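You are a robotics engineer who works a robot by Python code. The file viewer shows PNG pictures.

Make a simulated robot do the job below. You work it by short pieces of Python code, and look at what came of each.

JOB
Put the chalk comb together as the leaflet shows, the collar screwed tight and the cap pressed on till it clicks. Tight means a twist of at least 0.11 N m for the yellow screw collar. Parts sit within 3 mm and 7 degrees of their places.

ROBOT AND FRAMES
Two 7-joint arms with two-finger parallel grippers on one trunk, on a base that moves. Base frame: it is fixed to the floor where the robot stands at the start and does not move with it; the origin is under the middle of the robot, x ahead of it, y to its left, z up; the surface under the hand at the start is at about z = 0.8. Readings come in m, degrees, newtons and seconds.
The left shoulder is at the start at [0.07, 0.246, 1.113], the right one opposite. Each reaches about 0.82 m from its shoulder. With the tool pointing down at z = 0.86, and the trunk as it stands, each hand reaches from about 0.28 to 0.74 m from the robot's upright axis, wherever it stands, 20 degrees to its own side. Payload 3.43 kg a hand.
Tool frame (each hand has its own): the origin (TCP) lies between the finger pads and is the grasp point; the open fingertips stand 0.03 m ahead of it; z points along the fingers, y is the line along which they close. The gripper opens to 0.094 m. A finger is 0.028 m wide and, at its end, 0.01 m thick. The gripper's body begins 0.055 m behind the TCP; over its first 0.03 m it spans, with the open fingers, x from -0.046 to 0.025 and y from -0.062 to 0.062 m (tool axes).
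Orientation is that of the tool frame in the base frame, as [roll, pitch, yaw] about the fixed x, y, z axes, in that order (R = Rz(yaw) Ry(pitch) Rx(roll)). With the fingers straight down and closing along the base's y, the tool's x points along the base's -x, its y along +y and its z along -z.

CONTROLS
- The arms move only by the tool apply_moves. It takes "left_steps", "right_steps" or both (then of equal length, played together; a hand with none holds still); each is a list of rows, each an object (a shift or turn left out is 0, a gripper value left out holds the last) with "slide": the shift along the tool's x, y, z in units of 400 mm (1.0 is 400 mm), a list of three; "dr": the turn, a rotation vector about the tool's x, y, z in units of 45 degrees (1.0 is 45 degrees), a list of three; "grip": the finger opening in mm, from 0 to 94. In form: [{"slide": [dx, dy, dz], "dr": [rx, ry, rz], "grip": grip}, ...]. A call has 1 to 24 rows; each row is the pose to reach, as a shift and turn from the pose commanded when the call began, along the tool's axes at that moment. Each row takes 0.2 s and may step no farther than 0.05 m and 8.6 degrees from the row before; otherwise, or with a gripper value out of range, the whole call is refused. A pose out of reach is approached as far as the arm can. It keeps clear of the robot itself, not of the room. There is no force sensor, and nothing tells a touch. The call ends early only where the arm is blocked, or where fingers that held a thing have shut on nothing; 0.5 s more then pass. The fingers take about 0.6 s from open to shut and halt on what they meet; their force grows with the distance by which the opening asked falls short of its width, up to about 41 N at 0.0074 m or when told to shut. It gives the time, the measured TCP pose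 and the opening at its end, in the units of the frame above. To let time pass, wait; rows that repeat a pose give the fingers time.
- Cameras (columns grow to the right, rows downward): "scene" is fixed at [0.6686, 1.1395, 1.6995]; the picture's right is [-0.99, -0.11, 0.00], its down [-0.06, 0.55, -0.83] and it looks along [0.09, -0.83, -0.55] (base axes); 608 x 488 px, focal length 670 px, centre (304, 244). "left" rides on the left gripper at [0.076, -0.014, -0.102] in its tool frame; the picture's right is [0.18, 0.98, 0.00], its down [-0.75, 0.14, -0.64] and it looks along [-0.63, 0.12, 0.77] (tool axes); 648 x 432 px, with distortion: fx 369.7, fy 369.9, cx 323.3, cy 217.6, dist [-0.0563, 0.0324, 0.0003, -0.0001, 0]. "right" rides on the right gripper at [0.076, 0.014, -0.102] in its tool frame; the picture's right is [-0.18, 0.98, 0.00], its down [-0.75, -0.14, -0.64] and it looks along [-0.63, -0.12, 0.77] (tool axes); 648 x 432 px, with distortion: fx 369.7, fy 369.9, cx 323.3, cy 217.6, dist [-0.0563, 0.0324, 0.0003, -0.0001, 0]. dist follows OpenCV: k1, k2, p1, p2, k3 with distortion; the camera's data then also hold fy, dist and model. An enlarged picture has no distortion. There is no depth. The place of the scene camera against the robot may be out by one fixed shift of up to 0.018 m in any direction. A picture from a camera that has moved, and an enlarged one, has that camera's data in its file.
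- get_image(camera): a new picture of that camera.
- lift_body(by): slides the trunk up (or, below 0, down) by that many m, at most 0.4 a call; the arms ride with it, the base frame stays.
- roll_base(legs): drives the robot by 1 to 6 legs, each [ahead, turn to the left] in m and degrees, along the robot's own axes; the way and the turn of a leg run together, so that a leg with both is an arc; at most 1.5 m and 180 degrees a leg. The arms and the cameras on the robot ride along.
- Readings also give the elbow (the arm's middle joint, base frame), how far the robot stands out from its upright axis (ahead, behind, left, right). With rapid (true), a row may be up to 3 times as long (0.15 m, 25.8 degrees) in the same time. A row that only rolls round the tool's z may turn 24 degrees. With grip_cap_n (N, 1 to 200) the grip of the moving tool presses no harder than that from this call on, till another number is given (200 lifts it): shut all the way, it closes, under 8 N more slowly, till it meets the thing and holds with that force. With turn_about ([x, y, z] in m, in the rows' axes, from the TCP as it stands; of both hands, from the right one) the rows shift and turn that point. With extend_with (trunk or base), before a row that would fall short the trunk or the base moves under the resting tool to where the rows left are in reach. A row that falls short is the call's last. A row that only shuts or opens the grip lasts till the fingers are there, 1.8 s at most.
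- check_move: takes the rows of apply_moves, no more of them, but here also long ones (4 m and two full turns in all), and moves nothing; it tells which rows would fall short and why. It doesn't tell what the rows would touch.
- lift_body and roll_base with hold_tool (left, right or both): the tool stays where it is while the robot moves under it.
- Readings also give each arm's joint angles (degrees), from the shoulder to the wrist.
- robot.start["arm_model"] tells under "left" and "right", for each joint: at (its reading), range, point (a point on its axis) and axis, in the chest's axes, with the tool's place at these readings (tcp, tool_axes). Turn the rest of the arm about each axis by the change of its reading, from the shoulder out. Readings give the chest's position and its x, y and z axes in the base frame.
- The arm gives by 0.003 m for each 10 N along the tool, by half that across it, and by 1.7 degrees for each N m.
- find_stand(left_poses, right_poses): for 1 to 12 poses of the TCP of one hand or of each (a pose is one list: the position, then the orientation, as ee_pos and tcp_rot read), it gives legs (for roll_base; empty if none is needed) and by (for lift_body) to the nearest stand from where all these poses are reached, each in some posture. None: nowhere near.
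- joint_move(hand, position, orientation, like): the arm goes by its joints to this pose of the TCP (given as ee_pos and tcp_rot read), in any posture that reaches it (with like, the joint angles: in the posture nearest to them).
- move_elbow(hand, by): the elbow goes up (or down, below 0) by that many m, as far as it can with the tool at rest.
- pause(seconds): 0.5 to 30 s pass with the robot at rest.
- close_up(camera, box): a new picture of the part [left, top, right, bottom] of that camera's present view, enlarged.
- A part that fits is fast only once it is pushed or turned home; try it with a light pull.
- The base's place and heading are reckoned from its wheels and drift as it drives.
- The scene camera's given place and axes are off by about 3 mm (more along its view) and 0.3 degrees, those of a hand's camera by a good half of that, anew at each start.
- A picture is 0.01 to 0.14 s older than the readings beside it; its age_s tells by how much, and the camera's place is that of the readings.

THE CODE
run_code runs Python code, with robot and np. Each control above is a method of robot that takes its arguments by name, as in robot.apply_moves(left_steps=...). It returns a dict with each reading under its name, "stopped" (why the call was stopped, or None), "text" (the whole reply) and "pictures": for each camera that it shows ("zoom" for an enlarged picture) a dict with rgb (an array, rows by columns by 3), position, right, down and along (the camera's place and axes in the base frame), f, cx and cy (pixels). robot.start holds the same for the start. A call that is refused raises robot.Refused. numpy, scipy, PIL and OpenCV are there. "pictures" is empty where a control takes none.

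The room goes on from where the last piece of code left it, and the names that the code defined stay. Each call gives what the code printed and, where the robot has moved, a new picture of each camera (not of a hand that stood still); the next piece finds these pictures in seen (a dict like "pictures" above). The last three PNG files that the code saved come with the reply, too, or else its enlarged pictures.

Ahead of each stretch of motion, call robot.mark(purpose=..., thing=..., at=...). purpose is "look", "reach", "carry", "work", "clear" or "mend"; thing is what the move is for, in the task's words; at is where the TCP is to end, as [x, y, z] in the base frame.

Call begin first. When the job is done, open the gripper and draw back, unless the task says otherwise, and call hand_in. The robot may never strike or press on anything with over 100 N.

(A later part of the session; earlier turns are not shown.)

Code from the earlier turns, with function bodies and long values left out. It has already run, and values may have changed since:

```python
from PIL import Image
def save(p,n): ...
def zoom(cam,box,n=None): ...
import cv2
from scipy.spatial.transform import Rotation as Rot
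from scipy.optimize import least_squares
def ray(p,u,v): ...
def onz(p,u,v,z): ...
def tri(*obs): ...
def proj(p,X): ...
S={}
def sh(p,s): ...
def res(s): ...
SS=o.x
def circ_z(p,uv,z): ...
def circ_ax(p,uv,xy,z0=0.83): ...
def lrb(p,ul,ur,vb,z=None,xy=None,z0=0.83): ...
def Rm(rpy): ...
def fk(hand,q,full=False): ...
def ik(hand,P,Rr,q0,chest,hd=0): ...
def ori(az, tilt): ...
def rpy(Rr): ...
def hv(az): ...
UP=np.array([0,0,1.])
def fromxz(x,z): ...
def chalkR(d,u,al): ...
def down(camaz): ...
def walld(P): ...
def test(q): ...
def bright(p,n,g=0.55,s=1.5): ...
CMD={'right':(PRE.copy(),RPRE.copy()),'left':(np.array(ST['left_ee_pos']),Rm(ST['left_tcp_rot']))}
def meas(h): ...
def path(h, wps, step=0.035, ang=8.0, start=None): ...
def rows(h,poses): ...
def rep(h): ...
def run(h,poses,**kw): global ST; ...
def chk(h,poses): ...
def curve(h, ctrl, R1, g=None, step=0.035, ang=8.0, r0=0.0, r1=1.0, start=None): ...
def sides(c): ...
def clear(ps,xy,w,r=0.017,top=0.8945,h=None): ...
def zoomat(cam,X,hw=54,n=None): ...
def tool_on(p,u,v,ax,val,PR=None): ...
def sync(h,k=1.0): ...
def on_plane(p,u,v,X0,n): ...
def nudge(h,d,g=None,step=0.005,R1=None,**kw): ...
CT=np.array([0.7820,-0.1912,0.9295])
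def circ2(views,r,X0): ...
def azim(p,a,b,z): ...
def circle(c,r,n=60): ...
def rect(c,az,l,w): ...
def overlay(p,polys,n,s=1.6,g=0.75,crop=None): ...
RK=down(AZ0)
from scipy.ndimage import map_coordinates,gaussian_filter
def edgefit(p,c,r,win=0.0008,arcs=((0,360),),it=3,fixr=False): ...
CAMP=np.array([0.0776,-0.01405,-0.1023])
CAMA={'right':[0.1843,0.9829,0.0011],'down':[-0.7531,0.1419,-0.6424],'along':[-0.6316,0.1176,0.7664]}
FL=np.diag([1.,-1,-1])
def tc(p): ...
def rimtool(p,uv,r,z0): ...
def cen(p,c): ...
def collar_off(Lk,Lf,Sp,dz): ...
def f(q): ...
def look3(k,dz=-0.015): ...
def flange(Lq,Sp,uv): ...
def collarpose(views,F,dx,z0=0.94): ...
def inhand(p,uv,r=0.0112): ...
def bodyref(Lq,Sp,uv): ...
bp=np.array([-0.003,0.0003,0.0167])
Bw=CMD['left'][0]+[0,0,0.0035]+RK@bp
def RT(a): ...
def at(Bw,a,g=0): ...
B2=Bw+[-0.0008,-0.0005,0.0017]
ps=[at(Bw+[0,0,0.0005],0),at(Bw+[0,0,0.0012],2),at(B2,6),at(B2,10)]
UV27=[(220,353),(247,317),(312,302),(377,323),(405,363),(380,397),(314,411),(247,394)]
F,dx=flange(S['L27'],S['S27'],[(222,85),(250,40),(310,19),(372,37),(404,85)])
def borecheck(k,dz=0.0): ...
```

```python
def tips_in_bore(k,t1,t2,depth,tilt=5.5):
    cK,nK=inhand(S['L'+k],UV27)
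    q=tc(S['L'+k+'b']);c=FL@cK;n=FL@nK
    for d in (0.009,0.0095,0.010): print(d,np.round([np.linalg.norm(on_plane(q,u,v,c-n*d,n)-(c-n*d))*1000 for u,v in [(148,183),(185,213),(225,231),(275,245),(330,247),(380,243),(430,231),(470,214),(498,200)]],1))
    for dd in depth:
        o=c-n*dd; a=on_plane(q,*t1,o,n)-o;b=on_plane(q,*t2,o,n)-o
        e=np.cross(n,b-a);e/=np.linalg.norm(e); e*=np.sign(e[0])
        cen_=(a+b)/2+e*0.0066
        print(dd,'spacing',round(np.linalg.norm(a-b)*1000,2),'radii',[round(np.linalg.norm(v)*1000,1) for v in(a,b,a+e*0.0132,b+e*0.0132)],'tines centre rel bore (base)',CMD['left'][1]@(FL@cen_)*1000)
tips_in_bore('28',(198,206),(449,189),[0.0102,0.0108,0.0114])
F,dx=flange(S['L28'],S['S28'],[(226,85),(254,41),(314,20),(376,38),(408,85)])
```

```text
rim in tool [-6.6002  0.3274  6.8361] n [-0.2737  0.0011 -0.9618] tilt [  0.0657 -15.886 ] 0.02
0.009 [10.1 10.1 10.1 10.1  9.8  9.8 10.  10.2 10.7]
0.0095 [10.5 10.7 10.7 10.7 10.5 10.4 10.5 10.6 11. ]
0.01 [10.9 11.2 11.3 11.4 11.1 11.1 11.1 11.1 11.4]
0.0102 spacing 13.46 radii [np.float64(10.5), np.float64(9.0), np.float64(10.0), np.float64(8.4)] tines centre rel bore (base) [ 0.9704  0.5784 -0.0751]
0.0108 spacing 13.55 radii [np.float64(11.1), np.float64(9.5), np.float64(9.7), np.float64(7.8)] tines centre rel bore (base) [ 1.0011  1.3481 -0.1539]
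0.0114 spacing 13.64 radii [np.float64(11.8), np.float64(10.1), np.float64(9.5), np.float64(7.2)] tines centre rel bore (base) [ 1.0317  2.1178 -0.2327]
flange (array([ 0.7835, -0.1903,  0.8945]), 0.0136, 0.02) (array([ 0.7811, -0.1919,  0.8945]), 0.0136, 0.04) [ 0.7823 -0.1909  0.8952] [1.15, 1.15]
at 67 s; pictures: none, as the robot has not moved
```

```python
def toolpose(p):
    Rw=np.stack([p['right'],p['down'],p['along']],1)@np.stack([CAMA[k] for k in('right','down','along')],0); return p['position']-Rw@CAMP,Rw
def edge3(p,c,n,r,win=0.0006,arcs=((0,360),),it=4):
    im=gaussian_filter(np.sqrt(p['rgb'].astype(float)),(1,1,0)); c=np.array(c,float)
    e1=np.cross([0,1,0],n);e1/=np.linalg.norm(e1);e2=np.cross(n,e1)
    for _ in range(it):
        pts=[]
        for t in np.radians(np.concatenate([np.arange(a,b,4) for a,b in arcs])):
            Q=c+np.outer(r+np.linspace(-win,win,41),e1*np.cos(t)+e2*np.sin(t)); w=proj(p,Q)
            prof=np.stack([map_coordinates(im[...,k],[w[:,1],w[:,0]],order=1,mode='nearest') for k in range(3)],1)
            pts.append(Q[np.argmax(gaussian_filter(np.linalg.norm(np.gradient(prof,axis=0),axis=1),1.5))])
        pts=np.array(pts)
        o=least_squares(lambda q:(np.linalg.norm(pts-c-e1*q[0]-e2*q[1],axis=1)-r)*1000,[0,0],x_scale=1e-3,loss='soft_l1',f_scale=0.1); c=c+e1*o.x[0]+e2*o.x[1]
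    return c
def circ3(c,n,r):
    e1=np.cross([0,1,0],n);e1/=np.linalg.norm(e1);e2=np.cross(n,e1);t=np.linspace(0,2*np.pi,60)[:,None]; return c+r*(e1*np.cos(t)+e2*np.sin(t))
Lq,Sp,Rp=S['L28'],S['S28'],S['R28']
cK,nK=inhand(Lq,UV27);Pw,Rw=toolpose(Lq);cw=Pw+Rw@cK;nw=Rw@nK
cs_=edge3(Sp,on_plane(Sp,306,123,cw,nw),nw,0.0112)
Kc,e=tri(cen(Lq,cw),cen(Sp,cs_));print(cw,Kc,e,nw,(Kc-F)*1000)
t=np.array([onz(S['L28b'],*l,F[2]+0.0388) for l in[(198,206),(449,189)]]); tcn=t.mean(0)-hv(99.3)*0.0066
o_,d_=ray(*cen(Lq,cw)); Kl=o_+d_*((Kc-o_)@d_)
print('tines rel flange',(tcn-F-[dx/2,0,0])*1000,'tines rel bore',(tcn-(Kl-nw*(Kl[2]-tcn[2])))*1000)
fr=edgefit(Rp,np.r_[circ_z(Rp,[(232,232),(258,261),(312,271),(380,255),(422,218)],0.896)[0][:2],0.896],0.0136,win=0.0005,arcs=((150,300),),fixr=True)[0]
overlay(Rp,[circle(fr,0.0136),circle(fr+[0,0,0.014],0.0109),circ3(fr+(Kc-F)-nw*0.028,nw,0.018)],'a.png',1.5,0.6)
overlay(Sp,[circ3(cs_,nw,0.0112),circ3(cs_-nw*0.028,nw,0.018)],'b.png',1.5,0.6)
```

```text
rim in tool [-6.6002  0.3274  6.8361] n [-0.2737  0.0011 -0.9618] tilt [  0.0657 -15.886 ] 0.02
[ 0.7828 -0.1889  0.9445] [ 0.7816 -0.1902  0.9455] [1.19, 1.19] [0.0127 0.1031 0.9946] [-0.7497  0.6526 50.2965]
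tines rel flange [ 0.0209  0.9891 38.8   ] tines rel bore [ 0.9059  1.4851 -0.0626]
at 67 s; pictures: a.png, b.png
```

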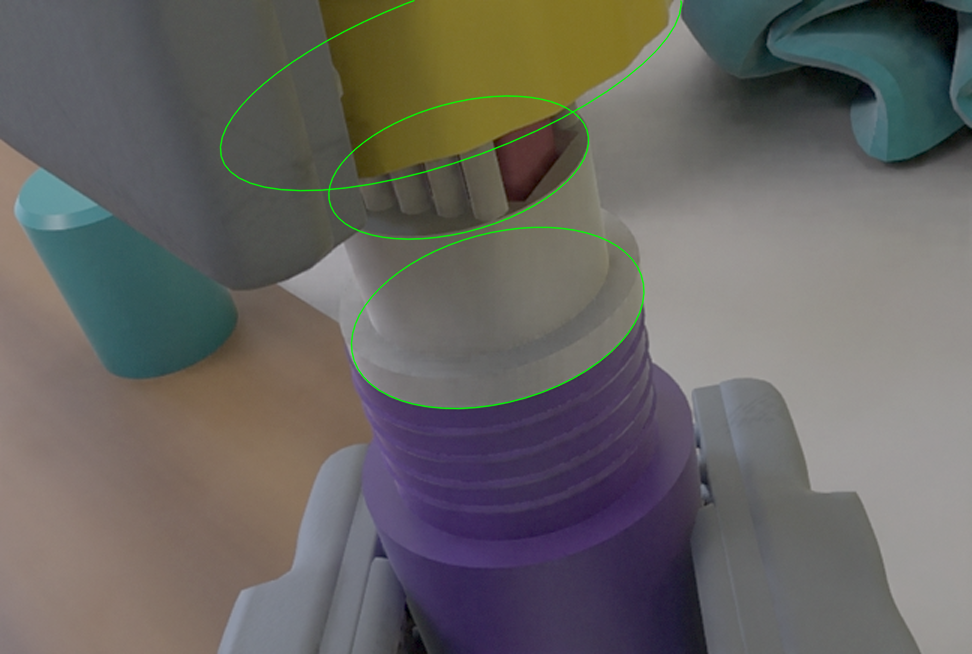

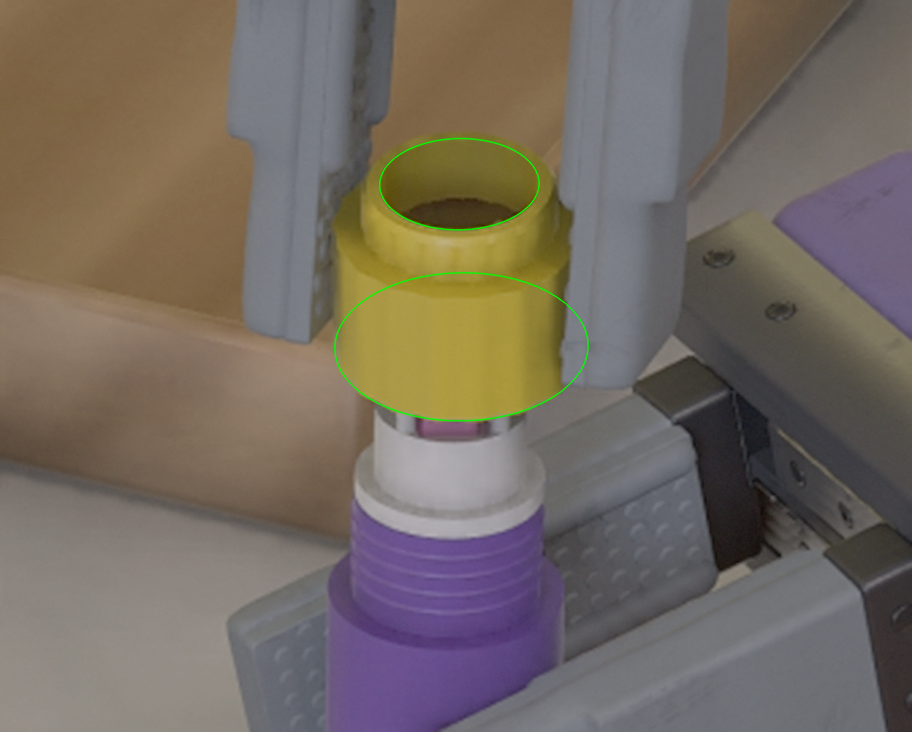

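```python
P0=CMD['left'][0]+[0.001,0.0008,0];R1=CMD['left'][1]
run('left',[(P0,R1,0),(P0-[0,0,0.001],R1,0),(P0-[0,0,0.0025],R1,0),(P0-[0,0,0.004],R1,0)])
borecheck('29')
def collar_state(k,fuv,suv):
    Lq,Sp=S['L'+k],S['S'+k]
    F,dx=flange(Lq,Sp,fuv)
    cK,nK=inhand(Lq,UV27);Pw,Rw=toolpose(Lq);cw=Pw+Rw@cK;nw=Rw@nK
    cs_=edge3(Sp,on_plane(Sp,*suv,cw,nw),nw,0.0112,win=0.0009)
    Kc,e=tri(cen(Lq,cw),cen(Sp,cs_));print('rim rel flange',(Kc-F)*1000,nw,e)
    return F,Kc,nw
```

```text
left t 68.5 pos [ 0.7815 -0.1964  0.9469] err mm [-1.3  0.   1.2] deg [-0.07 -0.39  0.03] w 0.0353 q [125.7, -18.2, 39.2, 63.5, -5.3, -86.9, 170.9] elb [0.6233, 0.0476, 1.2495] chest [0.2935, -0.009, 1.1114] stopped None
at 68 s; pictures: scene, a.png, b.png, c.png
```

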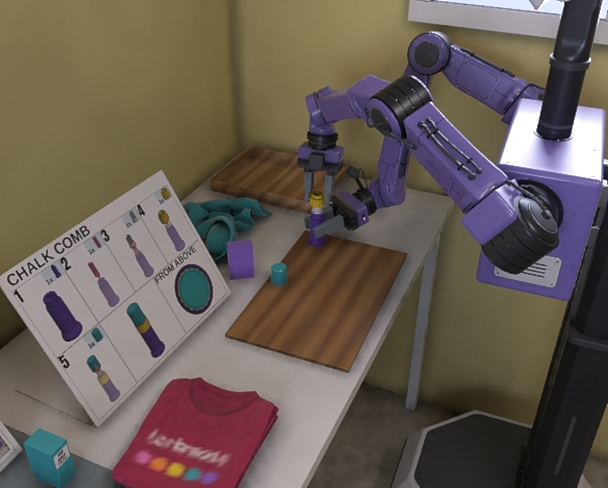

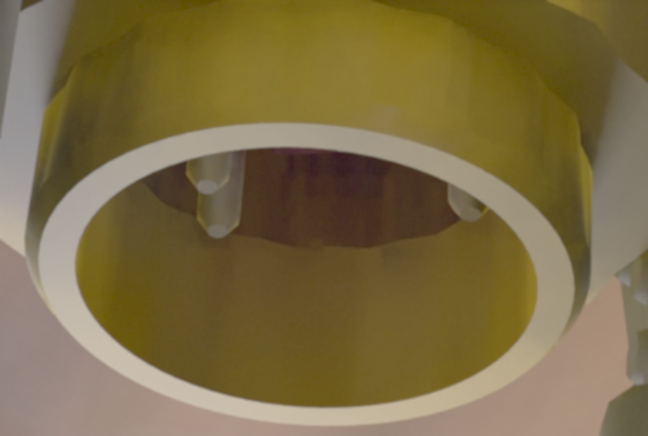

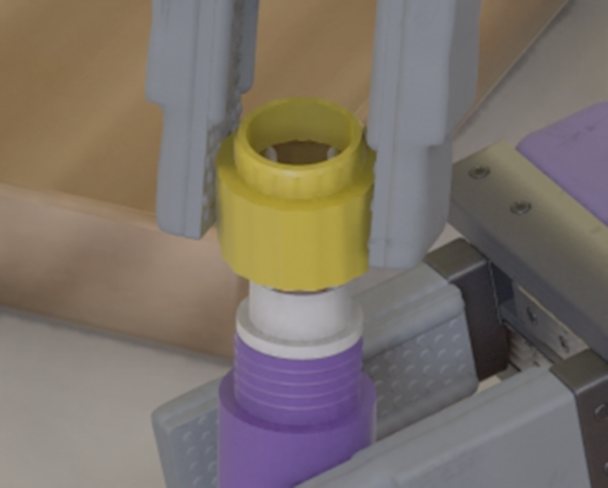

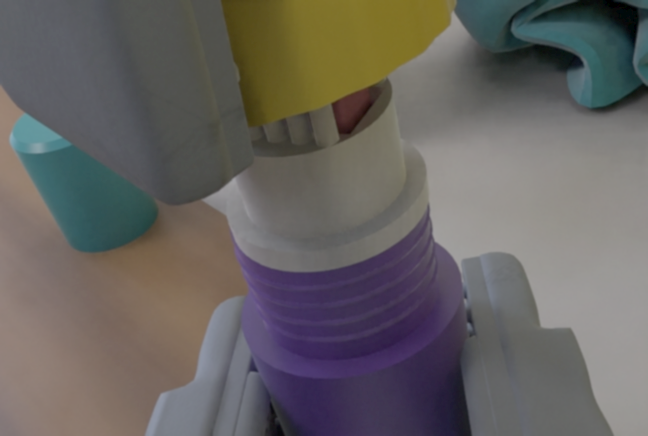

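```python
UV27=[(220,356),(247,323),(312,309),(377,328),(404,366),(380,398),(314,412),(247,396)]
F,Kc,nw=collar_state('29',[(230,92),(258,48),(318,27),(380,45),(412,92)],(299,135))
q=tc(S['L29b']);cK,nK=inhand(S['L29'],UV27);c=FL@cK;n=FL@nK
for dd in (0.007,0.0075,0.008,0.0085):
    o=c-n*dd; a=on_plane(q,217,230,o,n)-o;b=on_plane(q,470,213,o,n)-o
    e=np.cross(n,b-a);e/=np.linalg.norm(e); e*=np.sign(e[0]); cen_=(a+b)/2+e*0.0065
    print(dd,'spacing',round(np.linalg.norm(a-b)*1000,2),'radii',np.round([np.linalg.norm(v)*1000 for v in(a,b,a+e*0.013,b+e*0.013)],1),CMD['left'][1]@(FL@cen_)*1000)
S['S29b']=sh(zoom('scene',[307,186,329,203]),SS);bright(S['S29b'],'a.png',0.55,1.0)
```

```text
flange (array([ 0.7821, -0.19  ,  0.8945]), 0.0136, 0.011) (array([ 0.7811, -0.1918,  0.8945]), 0.0136, 0.038) [ 0.7816 -0.1906  0.8953] [0.48, 0.48]
rim in tool [-7.2457  0.3133  6.7412] n [-0.3111  0.0012 -0.9504] tilt [  0.0699 -18.1242] 0.019
rim rel flange [ 0.4958  1.8526 48.3647] [0.0191 0.1404 0.9899] [0.48, 0.48]
rim in tool [-7.2457  0.3133  6.7412] n [-0.3111  0.0012 -0.9504] tilt [  0.0699 -18.1242] 0.019
0.007 spacing 13.26 radii [ 7.6  8.6 10.3 11. ] [-0.1804 -1.9205  0.2747]
0.0075 spacing 13.34 radii [ 8.2  8.8  9.9 10.4] [-0.1567 -1.2165  0.175 ]
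0.008 spacing 13.42 radii [8.8 9.2 9.5 9.8] [-0.133  -0.5125  0.0753]
0.0085 spacing 13.5 radii [9.5 9.6 9.2 9.3] [-0.1093  0.1915 -0.0244]
at 68 s; pictures: a.png
```

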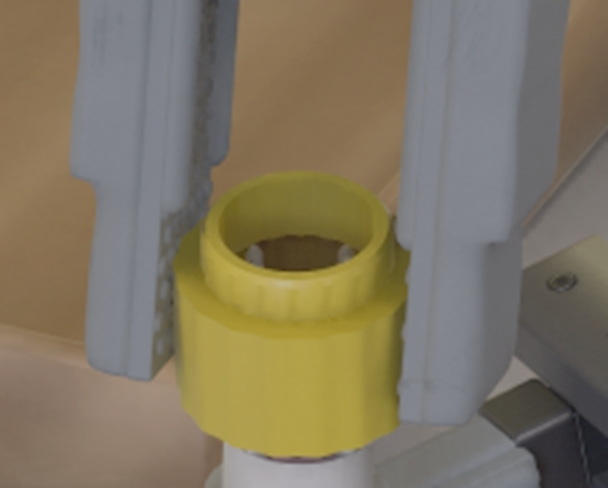

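```python
P0=CMD['left'][0].copy();R1=CMD['left'][1];dd=hv(262)
run('left',[(P0+dd*0.0009,R1,0),(P0+dd*0.0018,R1,0),(P0+dd*0.002-[0,0,0.001],R1,0),(P0+dd*0.002-[0,0,0.0028],R1,0)])
borecheck('30')
F,Kc,nw=collar_state('30',[(230,100),(258,56),(318,35),(380,53),(412,100)],(301,140))
```

```text
left t 69.7 pos [ 0.7827 -0.1987  0.9447] err mm [ 0.2 -0.3  1.8] deg [ 0.13 -0.42  0.03] w 0.0353 q [125.3, -18.6, 39.0, 63.1, -5.3, -86.9, 170.9] elb [0.6207, 0.047, 1.2492] chest [0.2934, -0.009, 1.1114] stopped None
flange (array([ 0.784 , -0.1909,  0.8945]), 0.0136, 0.218) (array([ 0.7812, -0.192 ,  0.8945]), 0.0136, 0.047) [ 0.7826 -0.1914  0.895 ] [1.36, 1.36]
rim in tool [-3.187  -0.2389  1.156 ] n [-0.3621  0.0198 -0.9319] tilt [  1.1581 -21.2332] 0.265
rim rel flange [-0.3797  1.8113 46.7512] [0.0085 0.1958 0.9806] [0.27, 0.27]
at 70 s; pictures: scene, a.png, b.png, c.png
```

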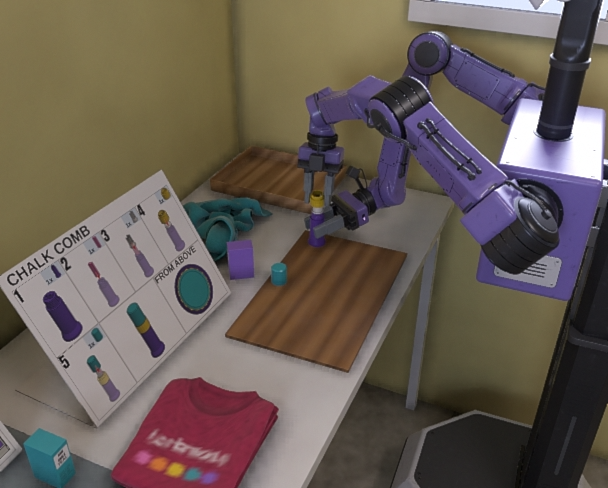

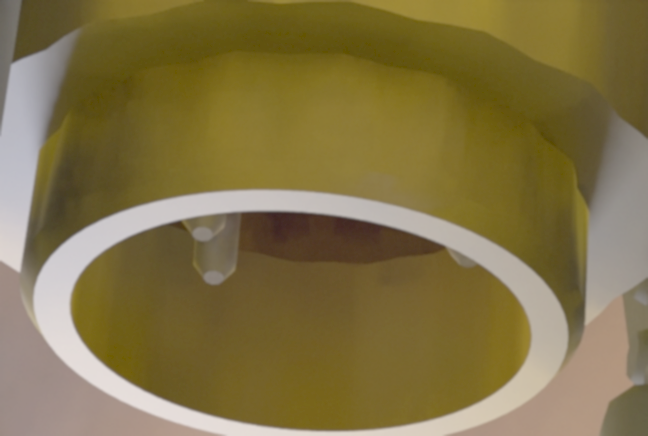

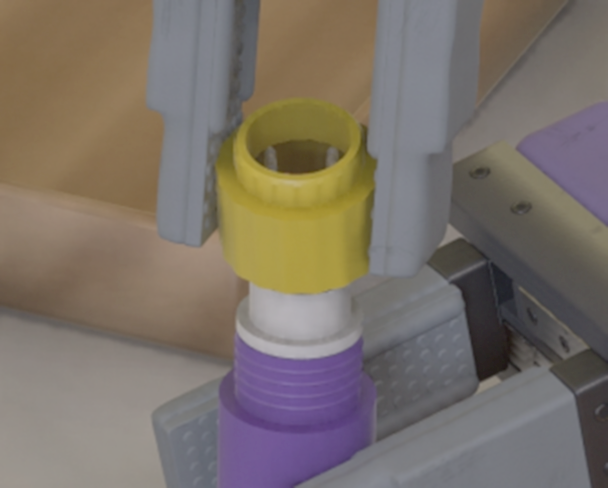

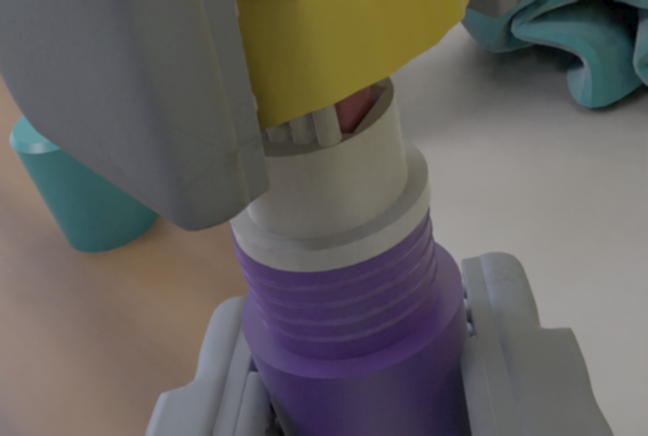

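```python
S['S30b']=sh(zoom('scene',[307,186,329,203]),SS)
p=S['S30b'];im=(255*(p['rgb'][150:330,190:430]/255.)**0.55).astype(np.uint8);Image.fromarray(cv2.resize(im,None,fx=4,fy=4,interpolation=cv2.INTER_CUBIC)).save('a.png')
S['L30c']=zoom('left',[274,172,370,236]);bright(S['L30c'],'b.png',0.5,1.0)
print(p['f'])
```

```text
10726.2
at 70 s; pictures: a.png, b.png
```

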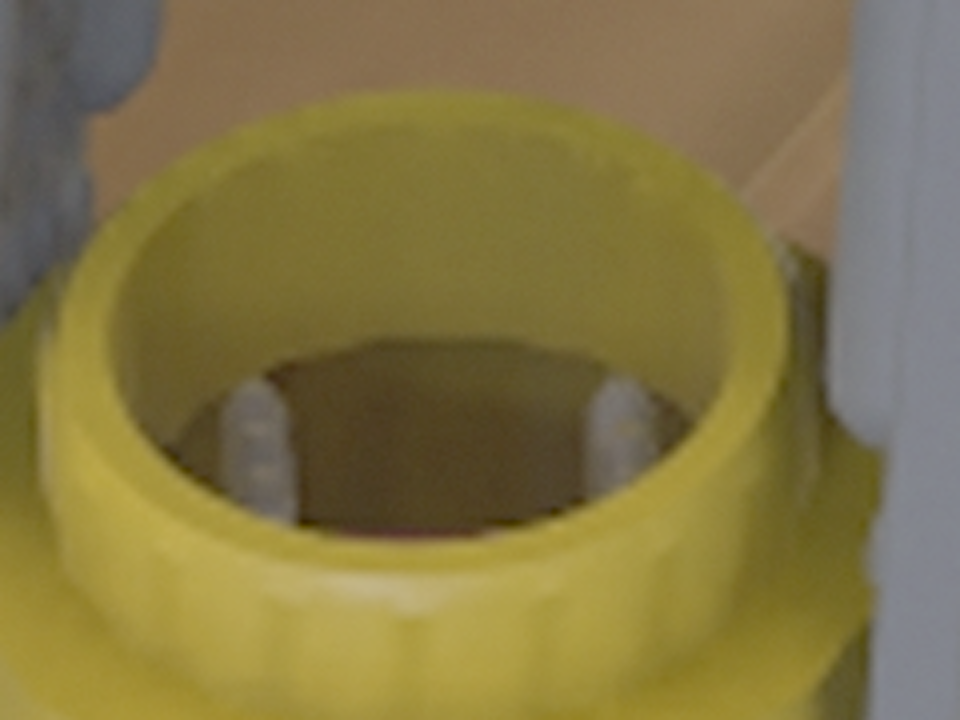

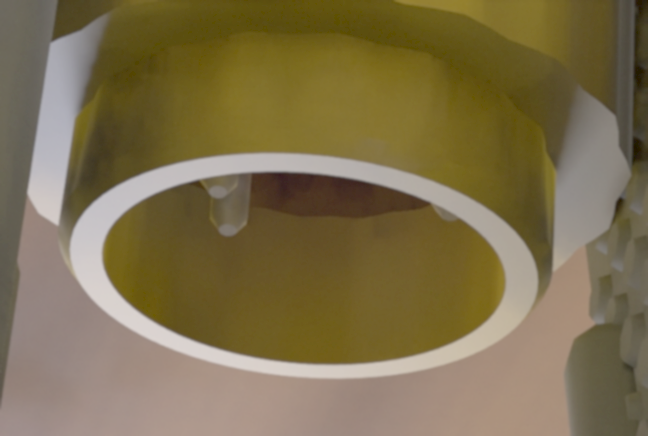

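```python
Lq=S['L30c'];Sp=S['S30b']
cK,nK=inhand(Lq,[(103,257),(130,212),(200,180),(290,171),(390,190),(470,232),(505,287),(470,333),(400,359),(320,364),(220,349),(135,306)])
Pw,Rw=toolpose(Lq);cw=Pw+Rw@cK;nw=Rw@nK
def s4(u,v): return (190+(u+.5)/4-.5,150+(v+.5)/4-.5)
cs_=edge3(Sp,on_plane(Sp,*s4(420,330),cw,nw),nw,0.0112,win=0.0007)
print(nw,np.degrees(np.arccos(nw[2])),proj(Sp,cs_),s4(420,330))
def tips(q): return {(sx,sy):q+hv(9.3)*0.0067*sx+hv(99.3)*0.0066*sy for sx in(-1,1) for sy in(-1,1)}
def f(q):
    T=tips(q)
    return np.r_[(proj(Lq,cw+T[1,1])[0]-(227,229))/16,(proj(Sp,cs_+T[1,-1])[0]-s4(252,388))/7,(proj(Sp,cs_+T[-1,-1])[0]-s4(618,388))/7]
o=least_squares(f,[0,-0.002,-0.008],x_scale=1e-3);print(o.x*1000,o.fun)
for k,d in tips(o.x).items(): print(k,'depth',round(-d@nw*1000,1),'radial',round(np.linalg.norm(d-(d@nw)*nw)*1000,1))
overlay(Sp,[circ3(cs_,nw,0.0112),circ3(cs_-nw*0.01,nw,0.0112),circ3(cs_-nw*0.028,nw,0.018)],'a.png',3,0.55,crop=(150,140,450,470))
```

```text
rim in tool [-8.6295  0.3238  5.0255] n [-0.392   0.0026 -0.92  ] tilt [  0.1523 -23.0773] 0.003
[0.0308 0.2238 0.9741] 13.064228331997022 [[294.8965 232.3729]] (294.625, 232.125)
[-0.7522 -2.7997 -7.5196] [ 0.0577 -0.0047 -0.1351  0.1659  0.0741 -0.175 ]
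(-1, -1) depth 9.8 radial 10.4
(-1, 1) depth 7.0 radial 9.3
(1, -1) depth 9.0 radial 9.6
(1, 1) depth 6.1 radial 8.1
at 70 s; pictures: a.png
```

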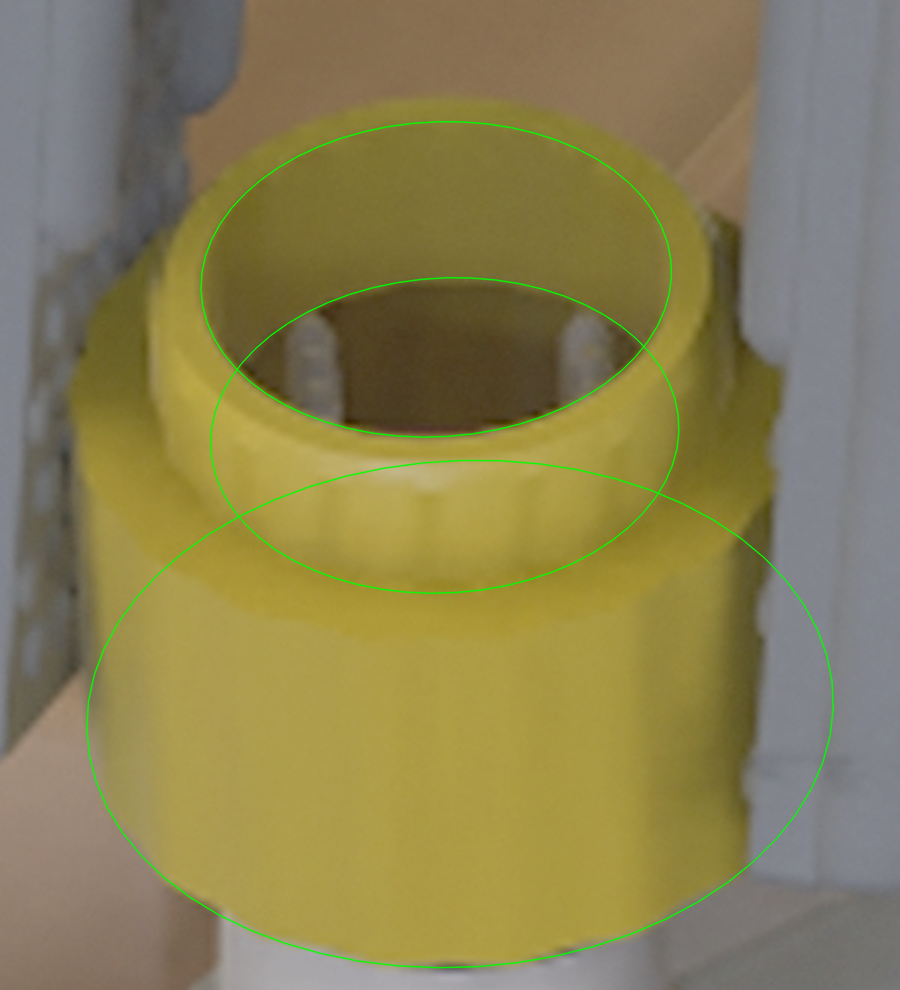

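```python
P0=CMD['left'][0]+[0,0,0.0018];R1=CMD['left'][1]
run('left',[(P0,R1,0),(P0+[-0.0009,-0.0008,0],R1,0)])
def tiplook(k):
    S['S'+k]=p=sh(zoom('scene',[307,186,329,203]),SS)
    im=(255*(p['rgb'][150:330,190:430]/255.)**0.55).astype(np.uint8);Image.fromarray(cv2.resize(im,None,fx=4,fy=4,interpolation=cv2.INTER_CUBIC)).save('a.png')
    S['L'+k]=zoom('left',[274,172,370,236]);bright(S['L'+k],'b.png',0.5,1.0)
tiplook('31')
```

```text
left t 70.3 pos [ 0.7828 -0.199   0.9442] err mm [ 1.2  0.2 -0.5] deg [ 0.06 -0.21  0.07] w 0.0352 q [125.3, -18.7, 38.9, 63.0, -5.2, -87.0, 170.9] elb [0.6217, 0.0434, 1.2485] chest [0.2938, -0.009, 1.1113] stopped None
at 70 s; pictures: scene, a.png, b.png
```

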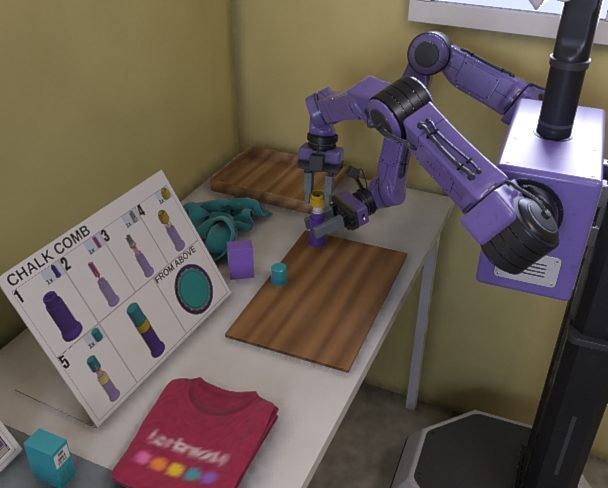

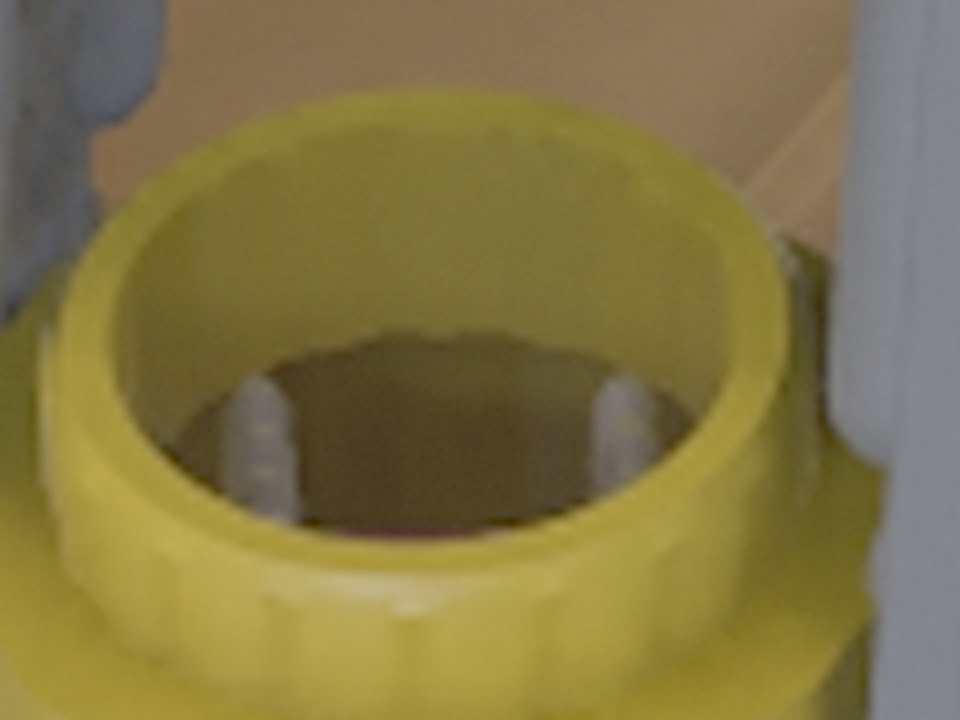

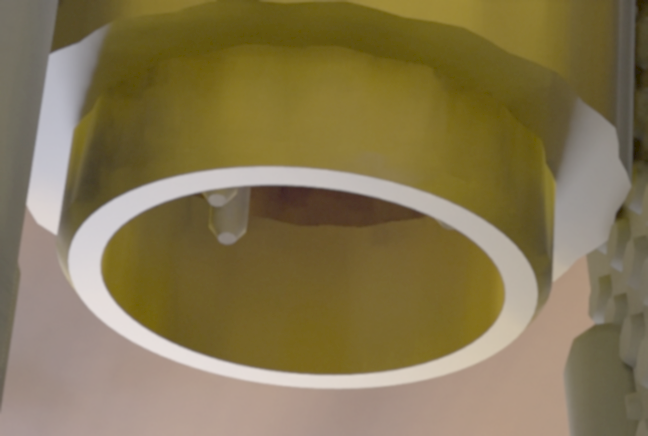

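```python
AXY=np.array([0.783,-0.191,0])
P0=CMD['left'][0].copy();R1=CMD['left'][1]
P1=AXY+hv(250)*0.002+[0,0,0.952];R160=down(160)
robot.mark(purpose='mend',thing='yellow screw collar',at=P1.tolist())
ps=[(P0,R1,56)]+path('left',[(P1,R160,56)],ang=8.3)
run('left',ps)
look3('32',-0.005)
```

```text
left t 74.4 pos [ 0.7818 -0.1929  0.9527] err mm [-0.5 -0.   0.7] deg [ 0.15 -0.16  0.1 ] w 0.0561 q [114.6, 0.2, 62.0, 72.6, -31.4, -87.6, 81.9] elb [0.6789, 0.1164, 1.2188] chest [0.2938, -0.0091, 1.1115] stopped None
at 74 s; pictures: scene, left, a.png, b.png, c.png
```

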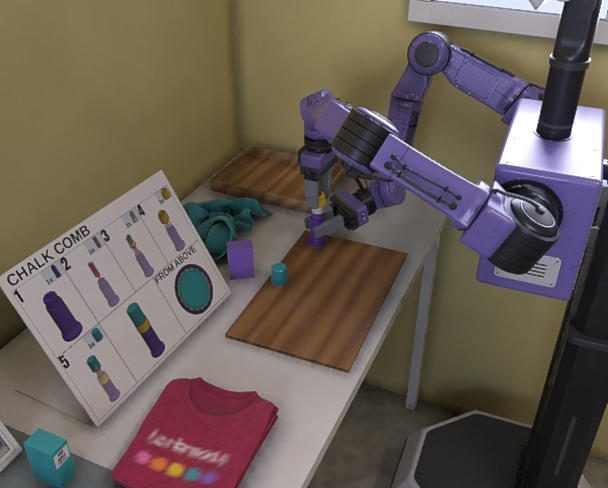

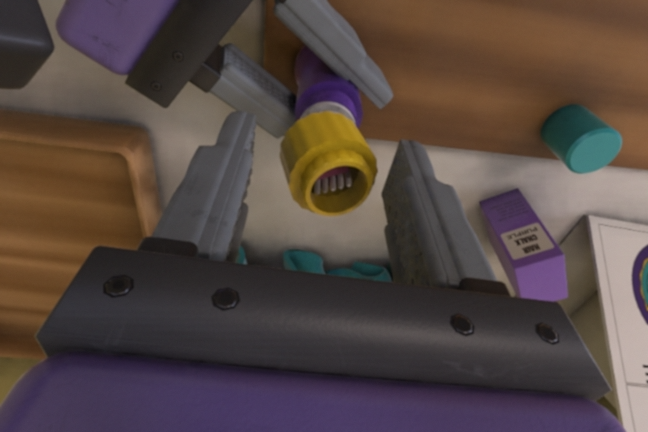

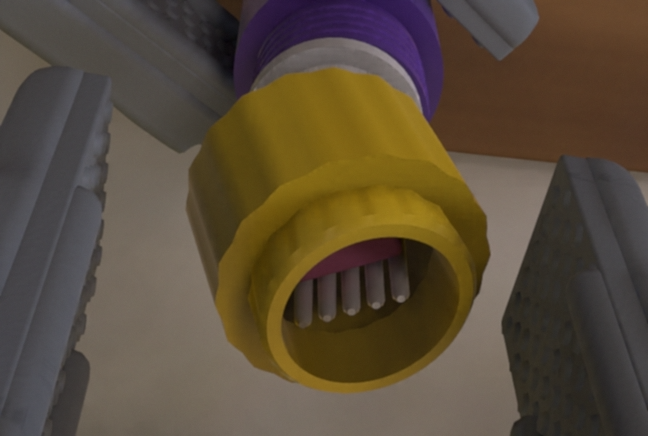

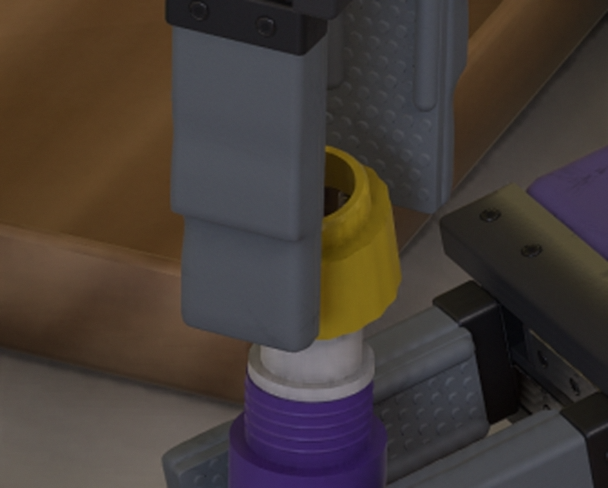

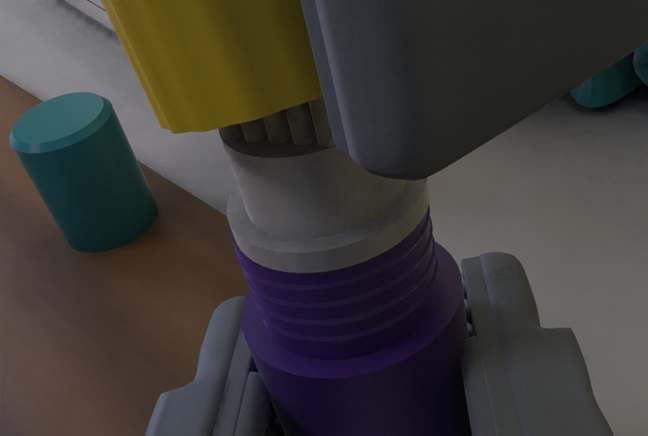

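```python
def inhand(p,uv,r=0.0112,reg=0.0):
    q_=tc(p)
    def f(q):
        n=Rot.from_rotvec([q[3],q[4],0]).apply(UP)
        return [(np.linalg.norm(on_plane(q_,u,v,q[:3],n)-q[:3])-r)*1000 for u,v in uv]+[q[3]*reg]
    o=least_squares(f,[0,0,-0.008,0,0],x_scale=[1e-3]*3+[.1]*2)
    im=gaussian_filter(np.sqrt(p['rgb'].astype(float)),(1,1,0))
    for _ in range(3):
        c=o.x[:3];Rq=Rot.from_rotvec([o.x[3],o.x[4],0]); uv=[]
        for t in np.radians(np.arange(0,360,4)):
            Q=c+np.outer(r+np.linspace(-.0005,.0005,41),Rq.apply([np.cos(t),np.sin(t),0])); w=proj(q_,Q)
            prof=np.stack([map_coordinates(im[...,k],[w[:,1],w[:,0]],order=1,mode='nearest') for k in range(3)],1)
            uv.append(w[np.argmax(gaussian_filter(np.linalg.norm(np.gradient(prof,axis=0),axis=1),1.5))])
        o=least_squares(f,o.x,x_scale=[1e-3]*3+[.1]*2,loss='soft_l1',f_scale=0.05)
    c=FL@o.x[:3];n=FL@Rot.from_rotvec([o.x[3],o.x[4],0]).apply(UP)
    print('rim in tool',c*1000,'n',n,'tilt',np.degrees(o.x[3:]),np.median(abs(o.fun)).round(3)); return c,n
cK,nK=inhand(S['L32'],[(281,325),(300,277),(340,248),(390,237),(438,253),(459,290),(440,342),(400,372),(350,383),(300,365)])
print('shoulder',(cK-nK*0.007)*1000,'bottom',(cK-nK*0.028)*1000)
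q=tc(S['L32'])
for z in (0.017,0.018):
    a,b=FL@onz(q,302,324,-z),FL@onz(q,400,298,-z); e=np.cross([0,0,1],b-a);e/=np.linalg.norm(e);e*=np.sign(e[0]); print(np.linalg.norm(a-b),((a+b)/2+e*0.0066)*1000)
f=edgefit(q,np.r_[circ_z(q,[(253,88),(285,50),(335,37),(390,55),(420,98)],-0.0565)[0][:2],-0.0565],0.0136,win=0.0005,arcs=((-55,55),),fixr=True);print(FL@f[0]*1000)
```

```text
rim in tool [-0.9761  6.6532 10.3092] n [-0.023   0.2632 -0.9645] tilt [15.2641 -1.3328] 0.02
shoulder [-0.8153  4.8105 17.0604] bottom [-0.3326 -0.7176 37.314 ]
0.013148133317591548 [ 0.002   2.0416 17.    ]
0.013258343990832045 [-0.6969  2.2031 18.    ]
[ 0.075   1.9746 56.5   ]
at 74 s; pictures: none, as the robot has not moved
```

```python
P0,R1=CMD['left']
run('left',[(P0,R1,46),(P0,R1,42.5),(P0,R1,39)])
look3('33',-0.015)
```

```text
left t 75.6 pos [ 0.7816 -0.1924  0.9532] err mm [-0.7  0.5  1.2] deg [ 0.19 -0.07  0.1 ] w 0.0404 q [114.7, 0.1, 62.0, 72.4, -31.2, -87.7, 81.8] elb [0.6789, 0.1164, 1.2188] chest [0.2938, -0.0091, 1.1115] stopped None
at 76 s; pictures: scene, left, a.png, b.png, c.png
```

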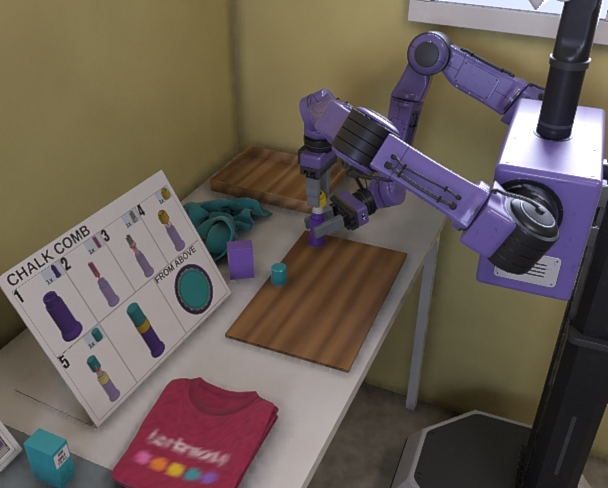

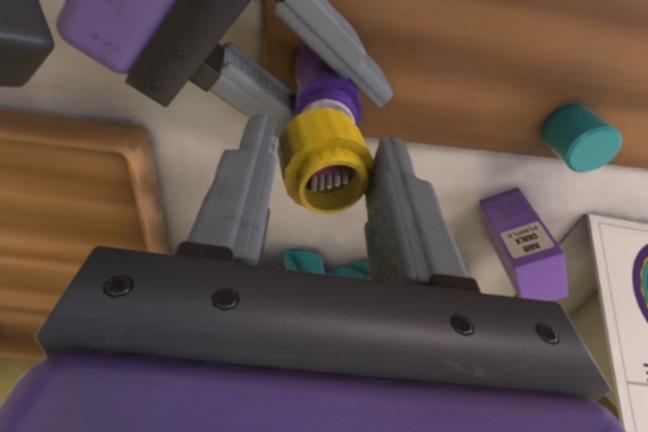

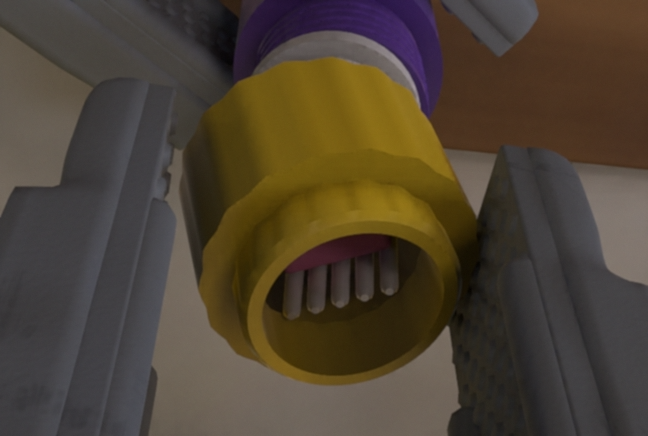

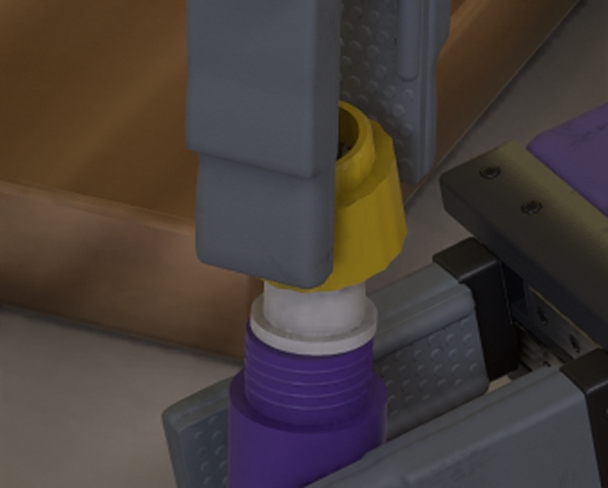

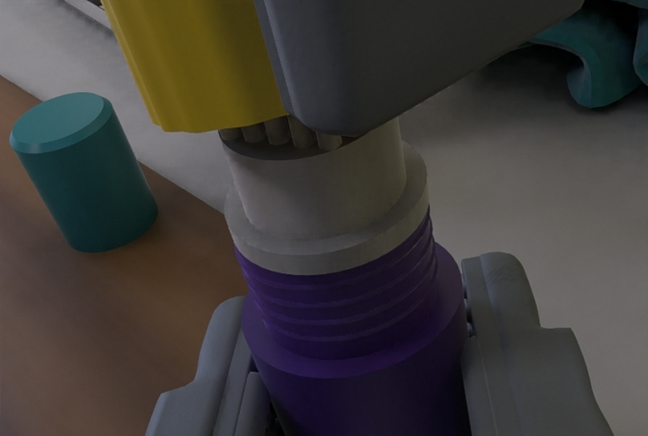

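```python
def state(k,uv,t1,t2,z=0.0177):
    cK,nK=inhand(S['L'+k],uv);q=tc(S['L'+k])
    print('shoulder',(cK-nK*0.007)*1000,'bottom',(cK-nK*0.028)*1000)
    a,b=FL@onz(q,*t1,-z),FL@onz(q,*t2,-z); e=np.cross([0,0,1],b-a);e/=np.linalg.norm(e);e*=np.sign(e[0]); print(np.linalg.norm(a-b),'tines centre',((a+b)/2+e*0.0066)*1000)
    for nm,T in (('+x-y',a),('+x+y',b),('-x-y',a+e*0.0133),('-x+y',b+e*0.0133)):
        d=T-cK; print(nm,'depth',round(-d@nK*1000,1),'radial',round(np.linalg.norm(d-(d@nK)*nK)*1000,1))
state('32',[(281,325),(300,277),(340,248),(390,237),(438,253),(459,290),(440,342),(400,372),(350,383),(300,365)],(302,324),(400,298))
state('33',[(262,315),(282,270),(322,243),(372,233),(421,250),(443,287),(422,336),(382,364),(332,375),(281,355)],(290,315),(388,291))
```

```text
rim in tool [-0.9761  6.6532 10.3092] n [-0.023   0.2632 -0.9645] tilt [15.2641 -1.3328] 0.02
shoulder [-0.8153  4.8105 17.0604] bottom [-0.3326 -0.7176 37.314 ]
0.013225280788859893 tines centre [-0.4872  2.1547 17.7   ]
+x-y depth 8.8 radial 10.0
+x+y depth 5.9 radial 6.7
-x-y depth 10.8 radial 11.5
-x+y depth 7.9 radial 9.4
rim in tool [-0.4376  4.382  10.0771] n [-0.0668  0.2163 -0.974 ] tilt [12.5032 -3.8588] 0.025
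shoulder [ 0.0298  2.8677 16.8954] bottom [ 1.4318 -1.6753 37.3501]
0.01308177619102405 tines centre [ 0.5426  0.5409 17.7   ]
+x-y depth 8.3 radial 9.7
+x+y depth 6.2 radial 6.9
-x-y depth 10.4 radial 11.2
-x+y depth 8.3 radial 9.4
at 76 s; pictures: none, as the robot has not moved
```

```python
P0,R1=CMD['left']
run('left',[(P0+R1@[0,-0.001,0],R1,39),(P0+R1@[0,-0.002,0],R1,39)])
look3('34',-0.015)
```

```text
left t 76.5 pos [ 0.7812 -0.1949  0.9515] err mm [-0.4 -0.1 -0.5] deg [ 0.19 -0.07  0.1 ] w 0.0403 q [114.6, -0.1, 61.9, 72.3, -31.2, -87.6, 81.9] elb [0.6779, 0.1151, 1.2197] chest [0.2938, -0.0091, 1.1115] stopped None
at 77 s; pictures: scene, a.png, b.png, c.png
```

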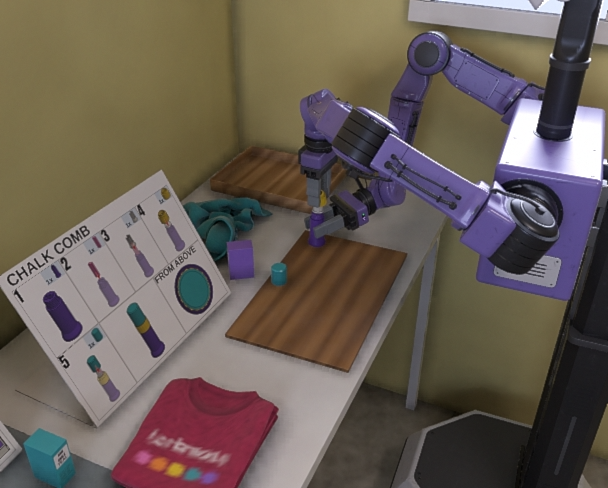

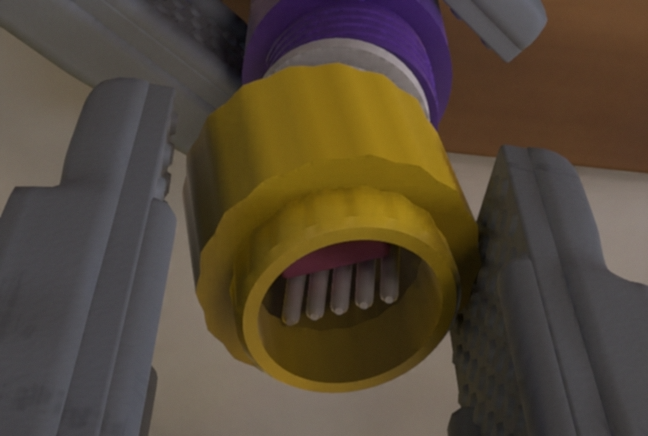

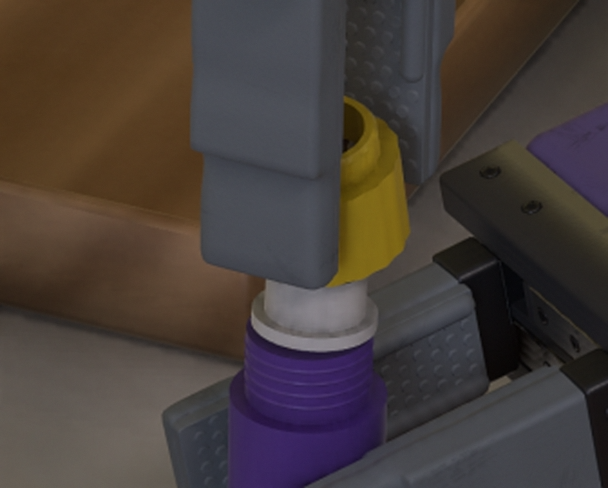

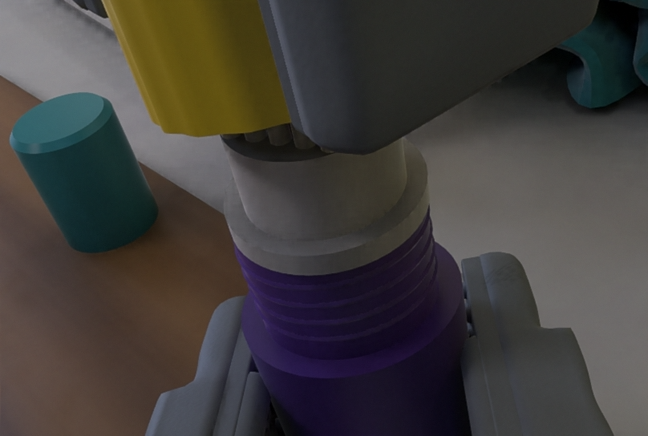

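```python
state('34',[(257,320),(278,275),(318,249),(368,240),(419,257),(441,297),(420,345),(380,373),(330,384),(277,362)],(289,321),(388,298),z=0.0168)
S['L34b']=zoom('left',[274,150,380,220]);bright(S['L34b'],'a.png',0.55,1.3)
```

```text
rim in tool [-0.5922  3.9971  8.7518] n [-0.0628  0.179  -0.9818] tilt [10.3213 -3.6205] 0.022
shoulder [-0.1525  2.7438 15.6246] bottom [ 1.1664 -1.0163 36.2431]
0.0131274250239166 tines centre [ 0.1986  0.6201 16.8   ]
+x-y depth 8.5 radial 9.8
+x+y depth 6.8 radial 7.3
-x-y depth 10.3 radial 11.1
-x+y depth 8.6 radial 9.2
at 77 s; pictures: a.png
```

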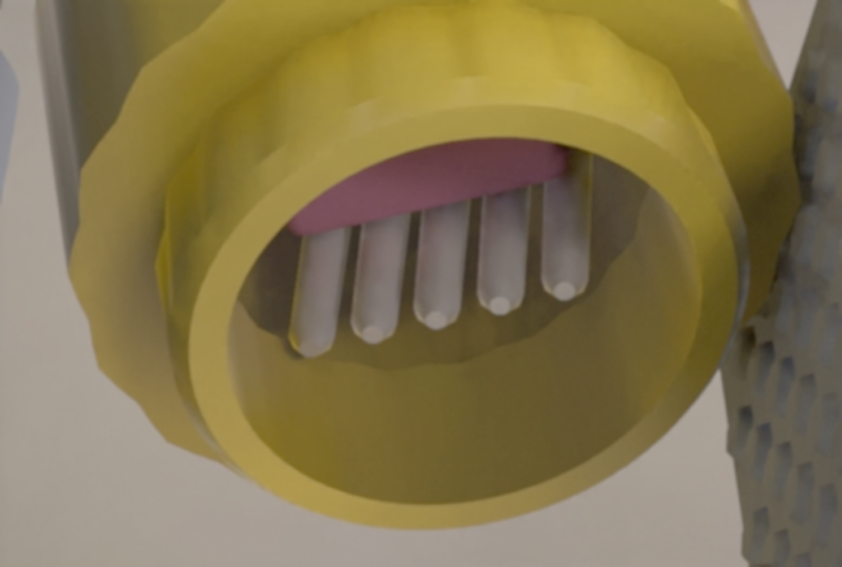

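```python
P0,R1=CMD['left']
run('left',[(P0+R1@[0,-0.0003,-0.0015],R1,39),(P0+R1@[0,-0.0009,-0.003],R1,39),(P0+R1@[0,-0.0013,-0.004],R1,39)])
look3('35',-0.015)
```

```text
left t 77.4 pos [ 0.78   -0.1963  0.9556] err mm [-1.2 -0.3 -0.4] deg [ 0.06 -0.13  0.1 ] w 0.0403 q [115.0, -0.3, 62.0, 72.1, -30.7, -88.0, 82.0] elb [0.6767, 0.1168, 1.2222] chest [0.2938, -0.0092, 1.1114] stopped None
at 77 s; pictures: scene, left, a.png, b.png, c.png
```

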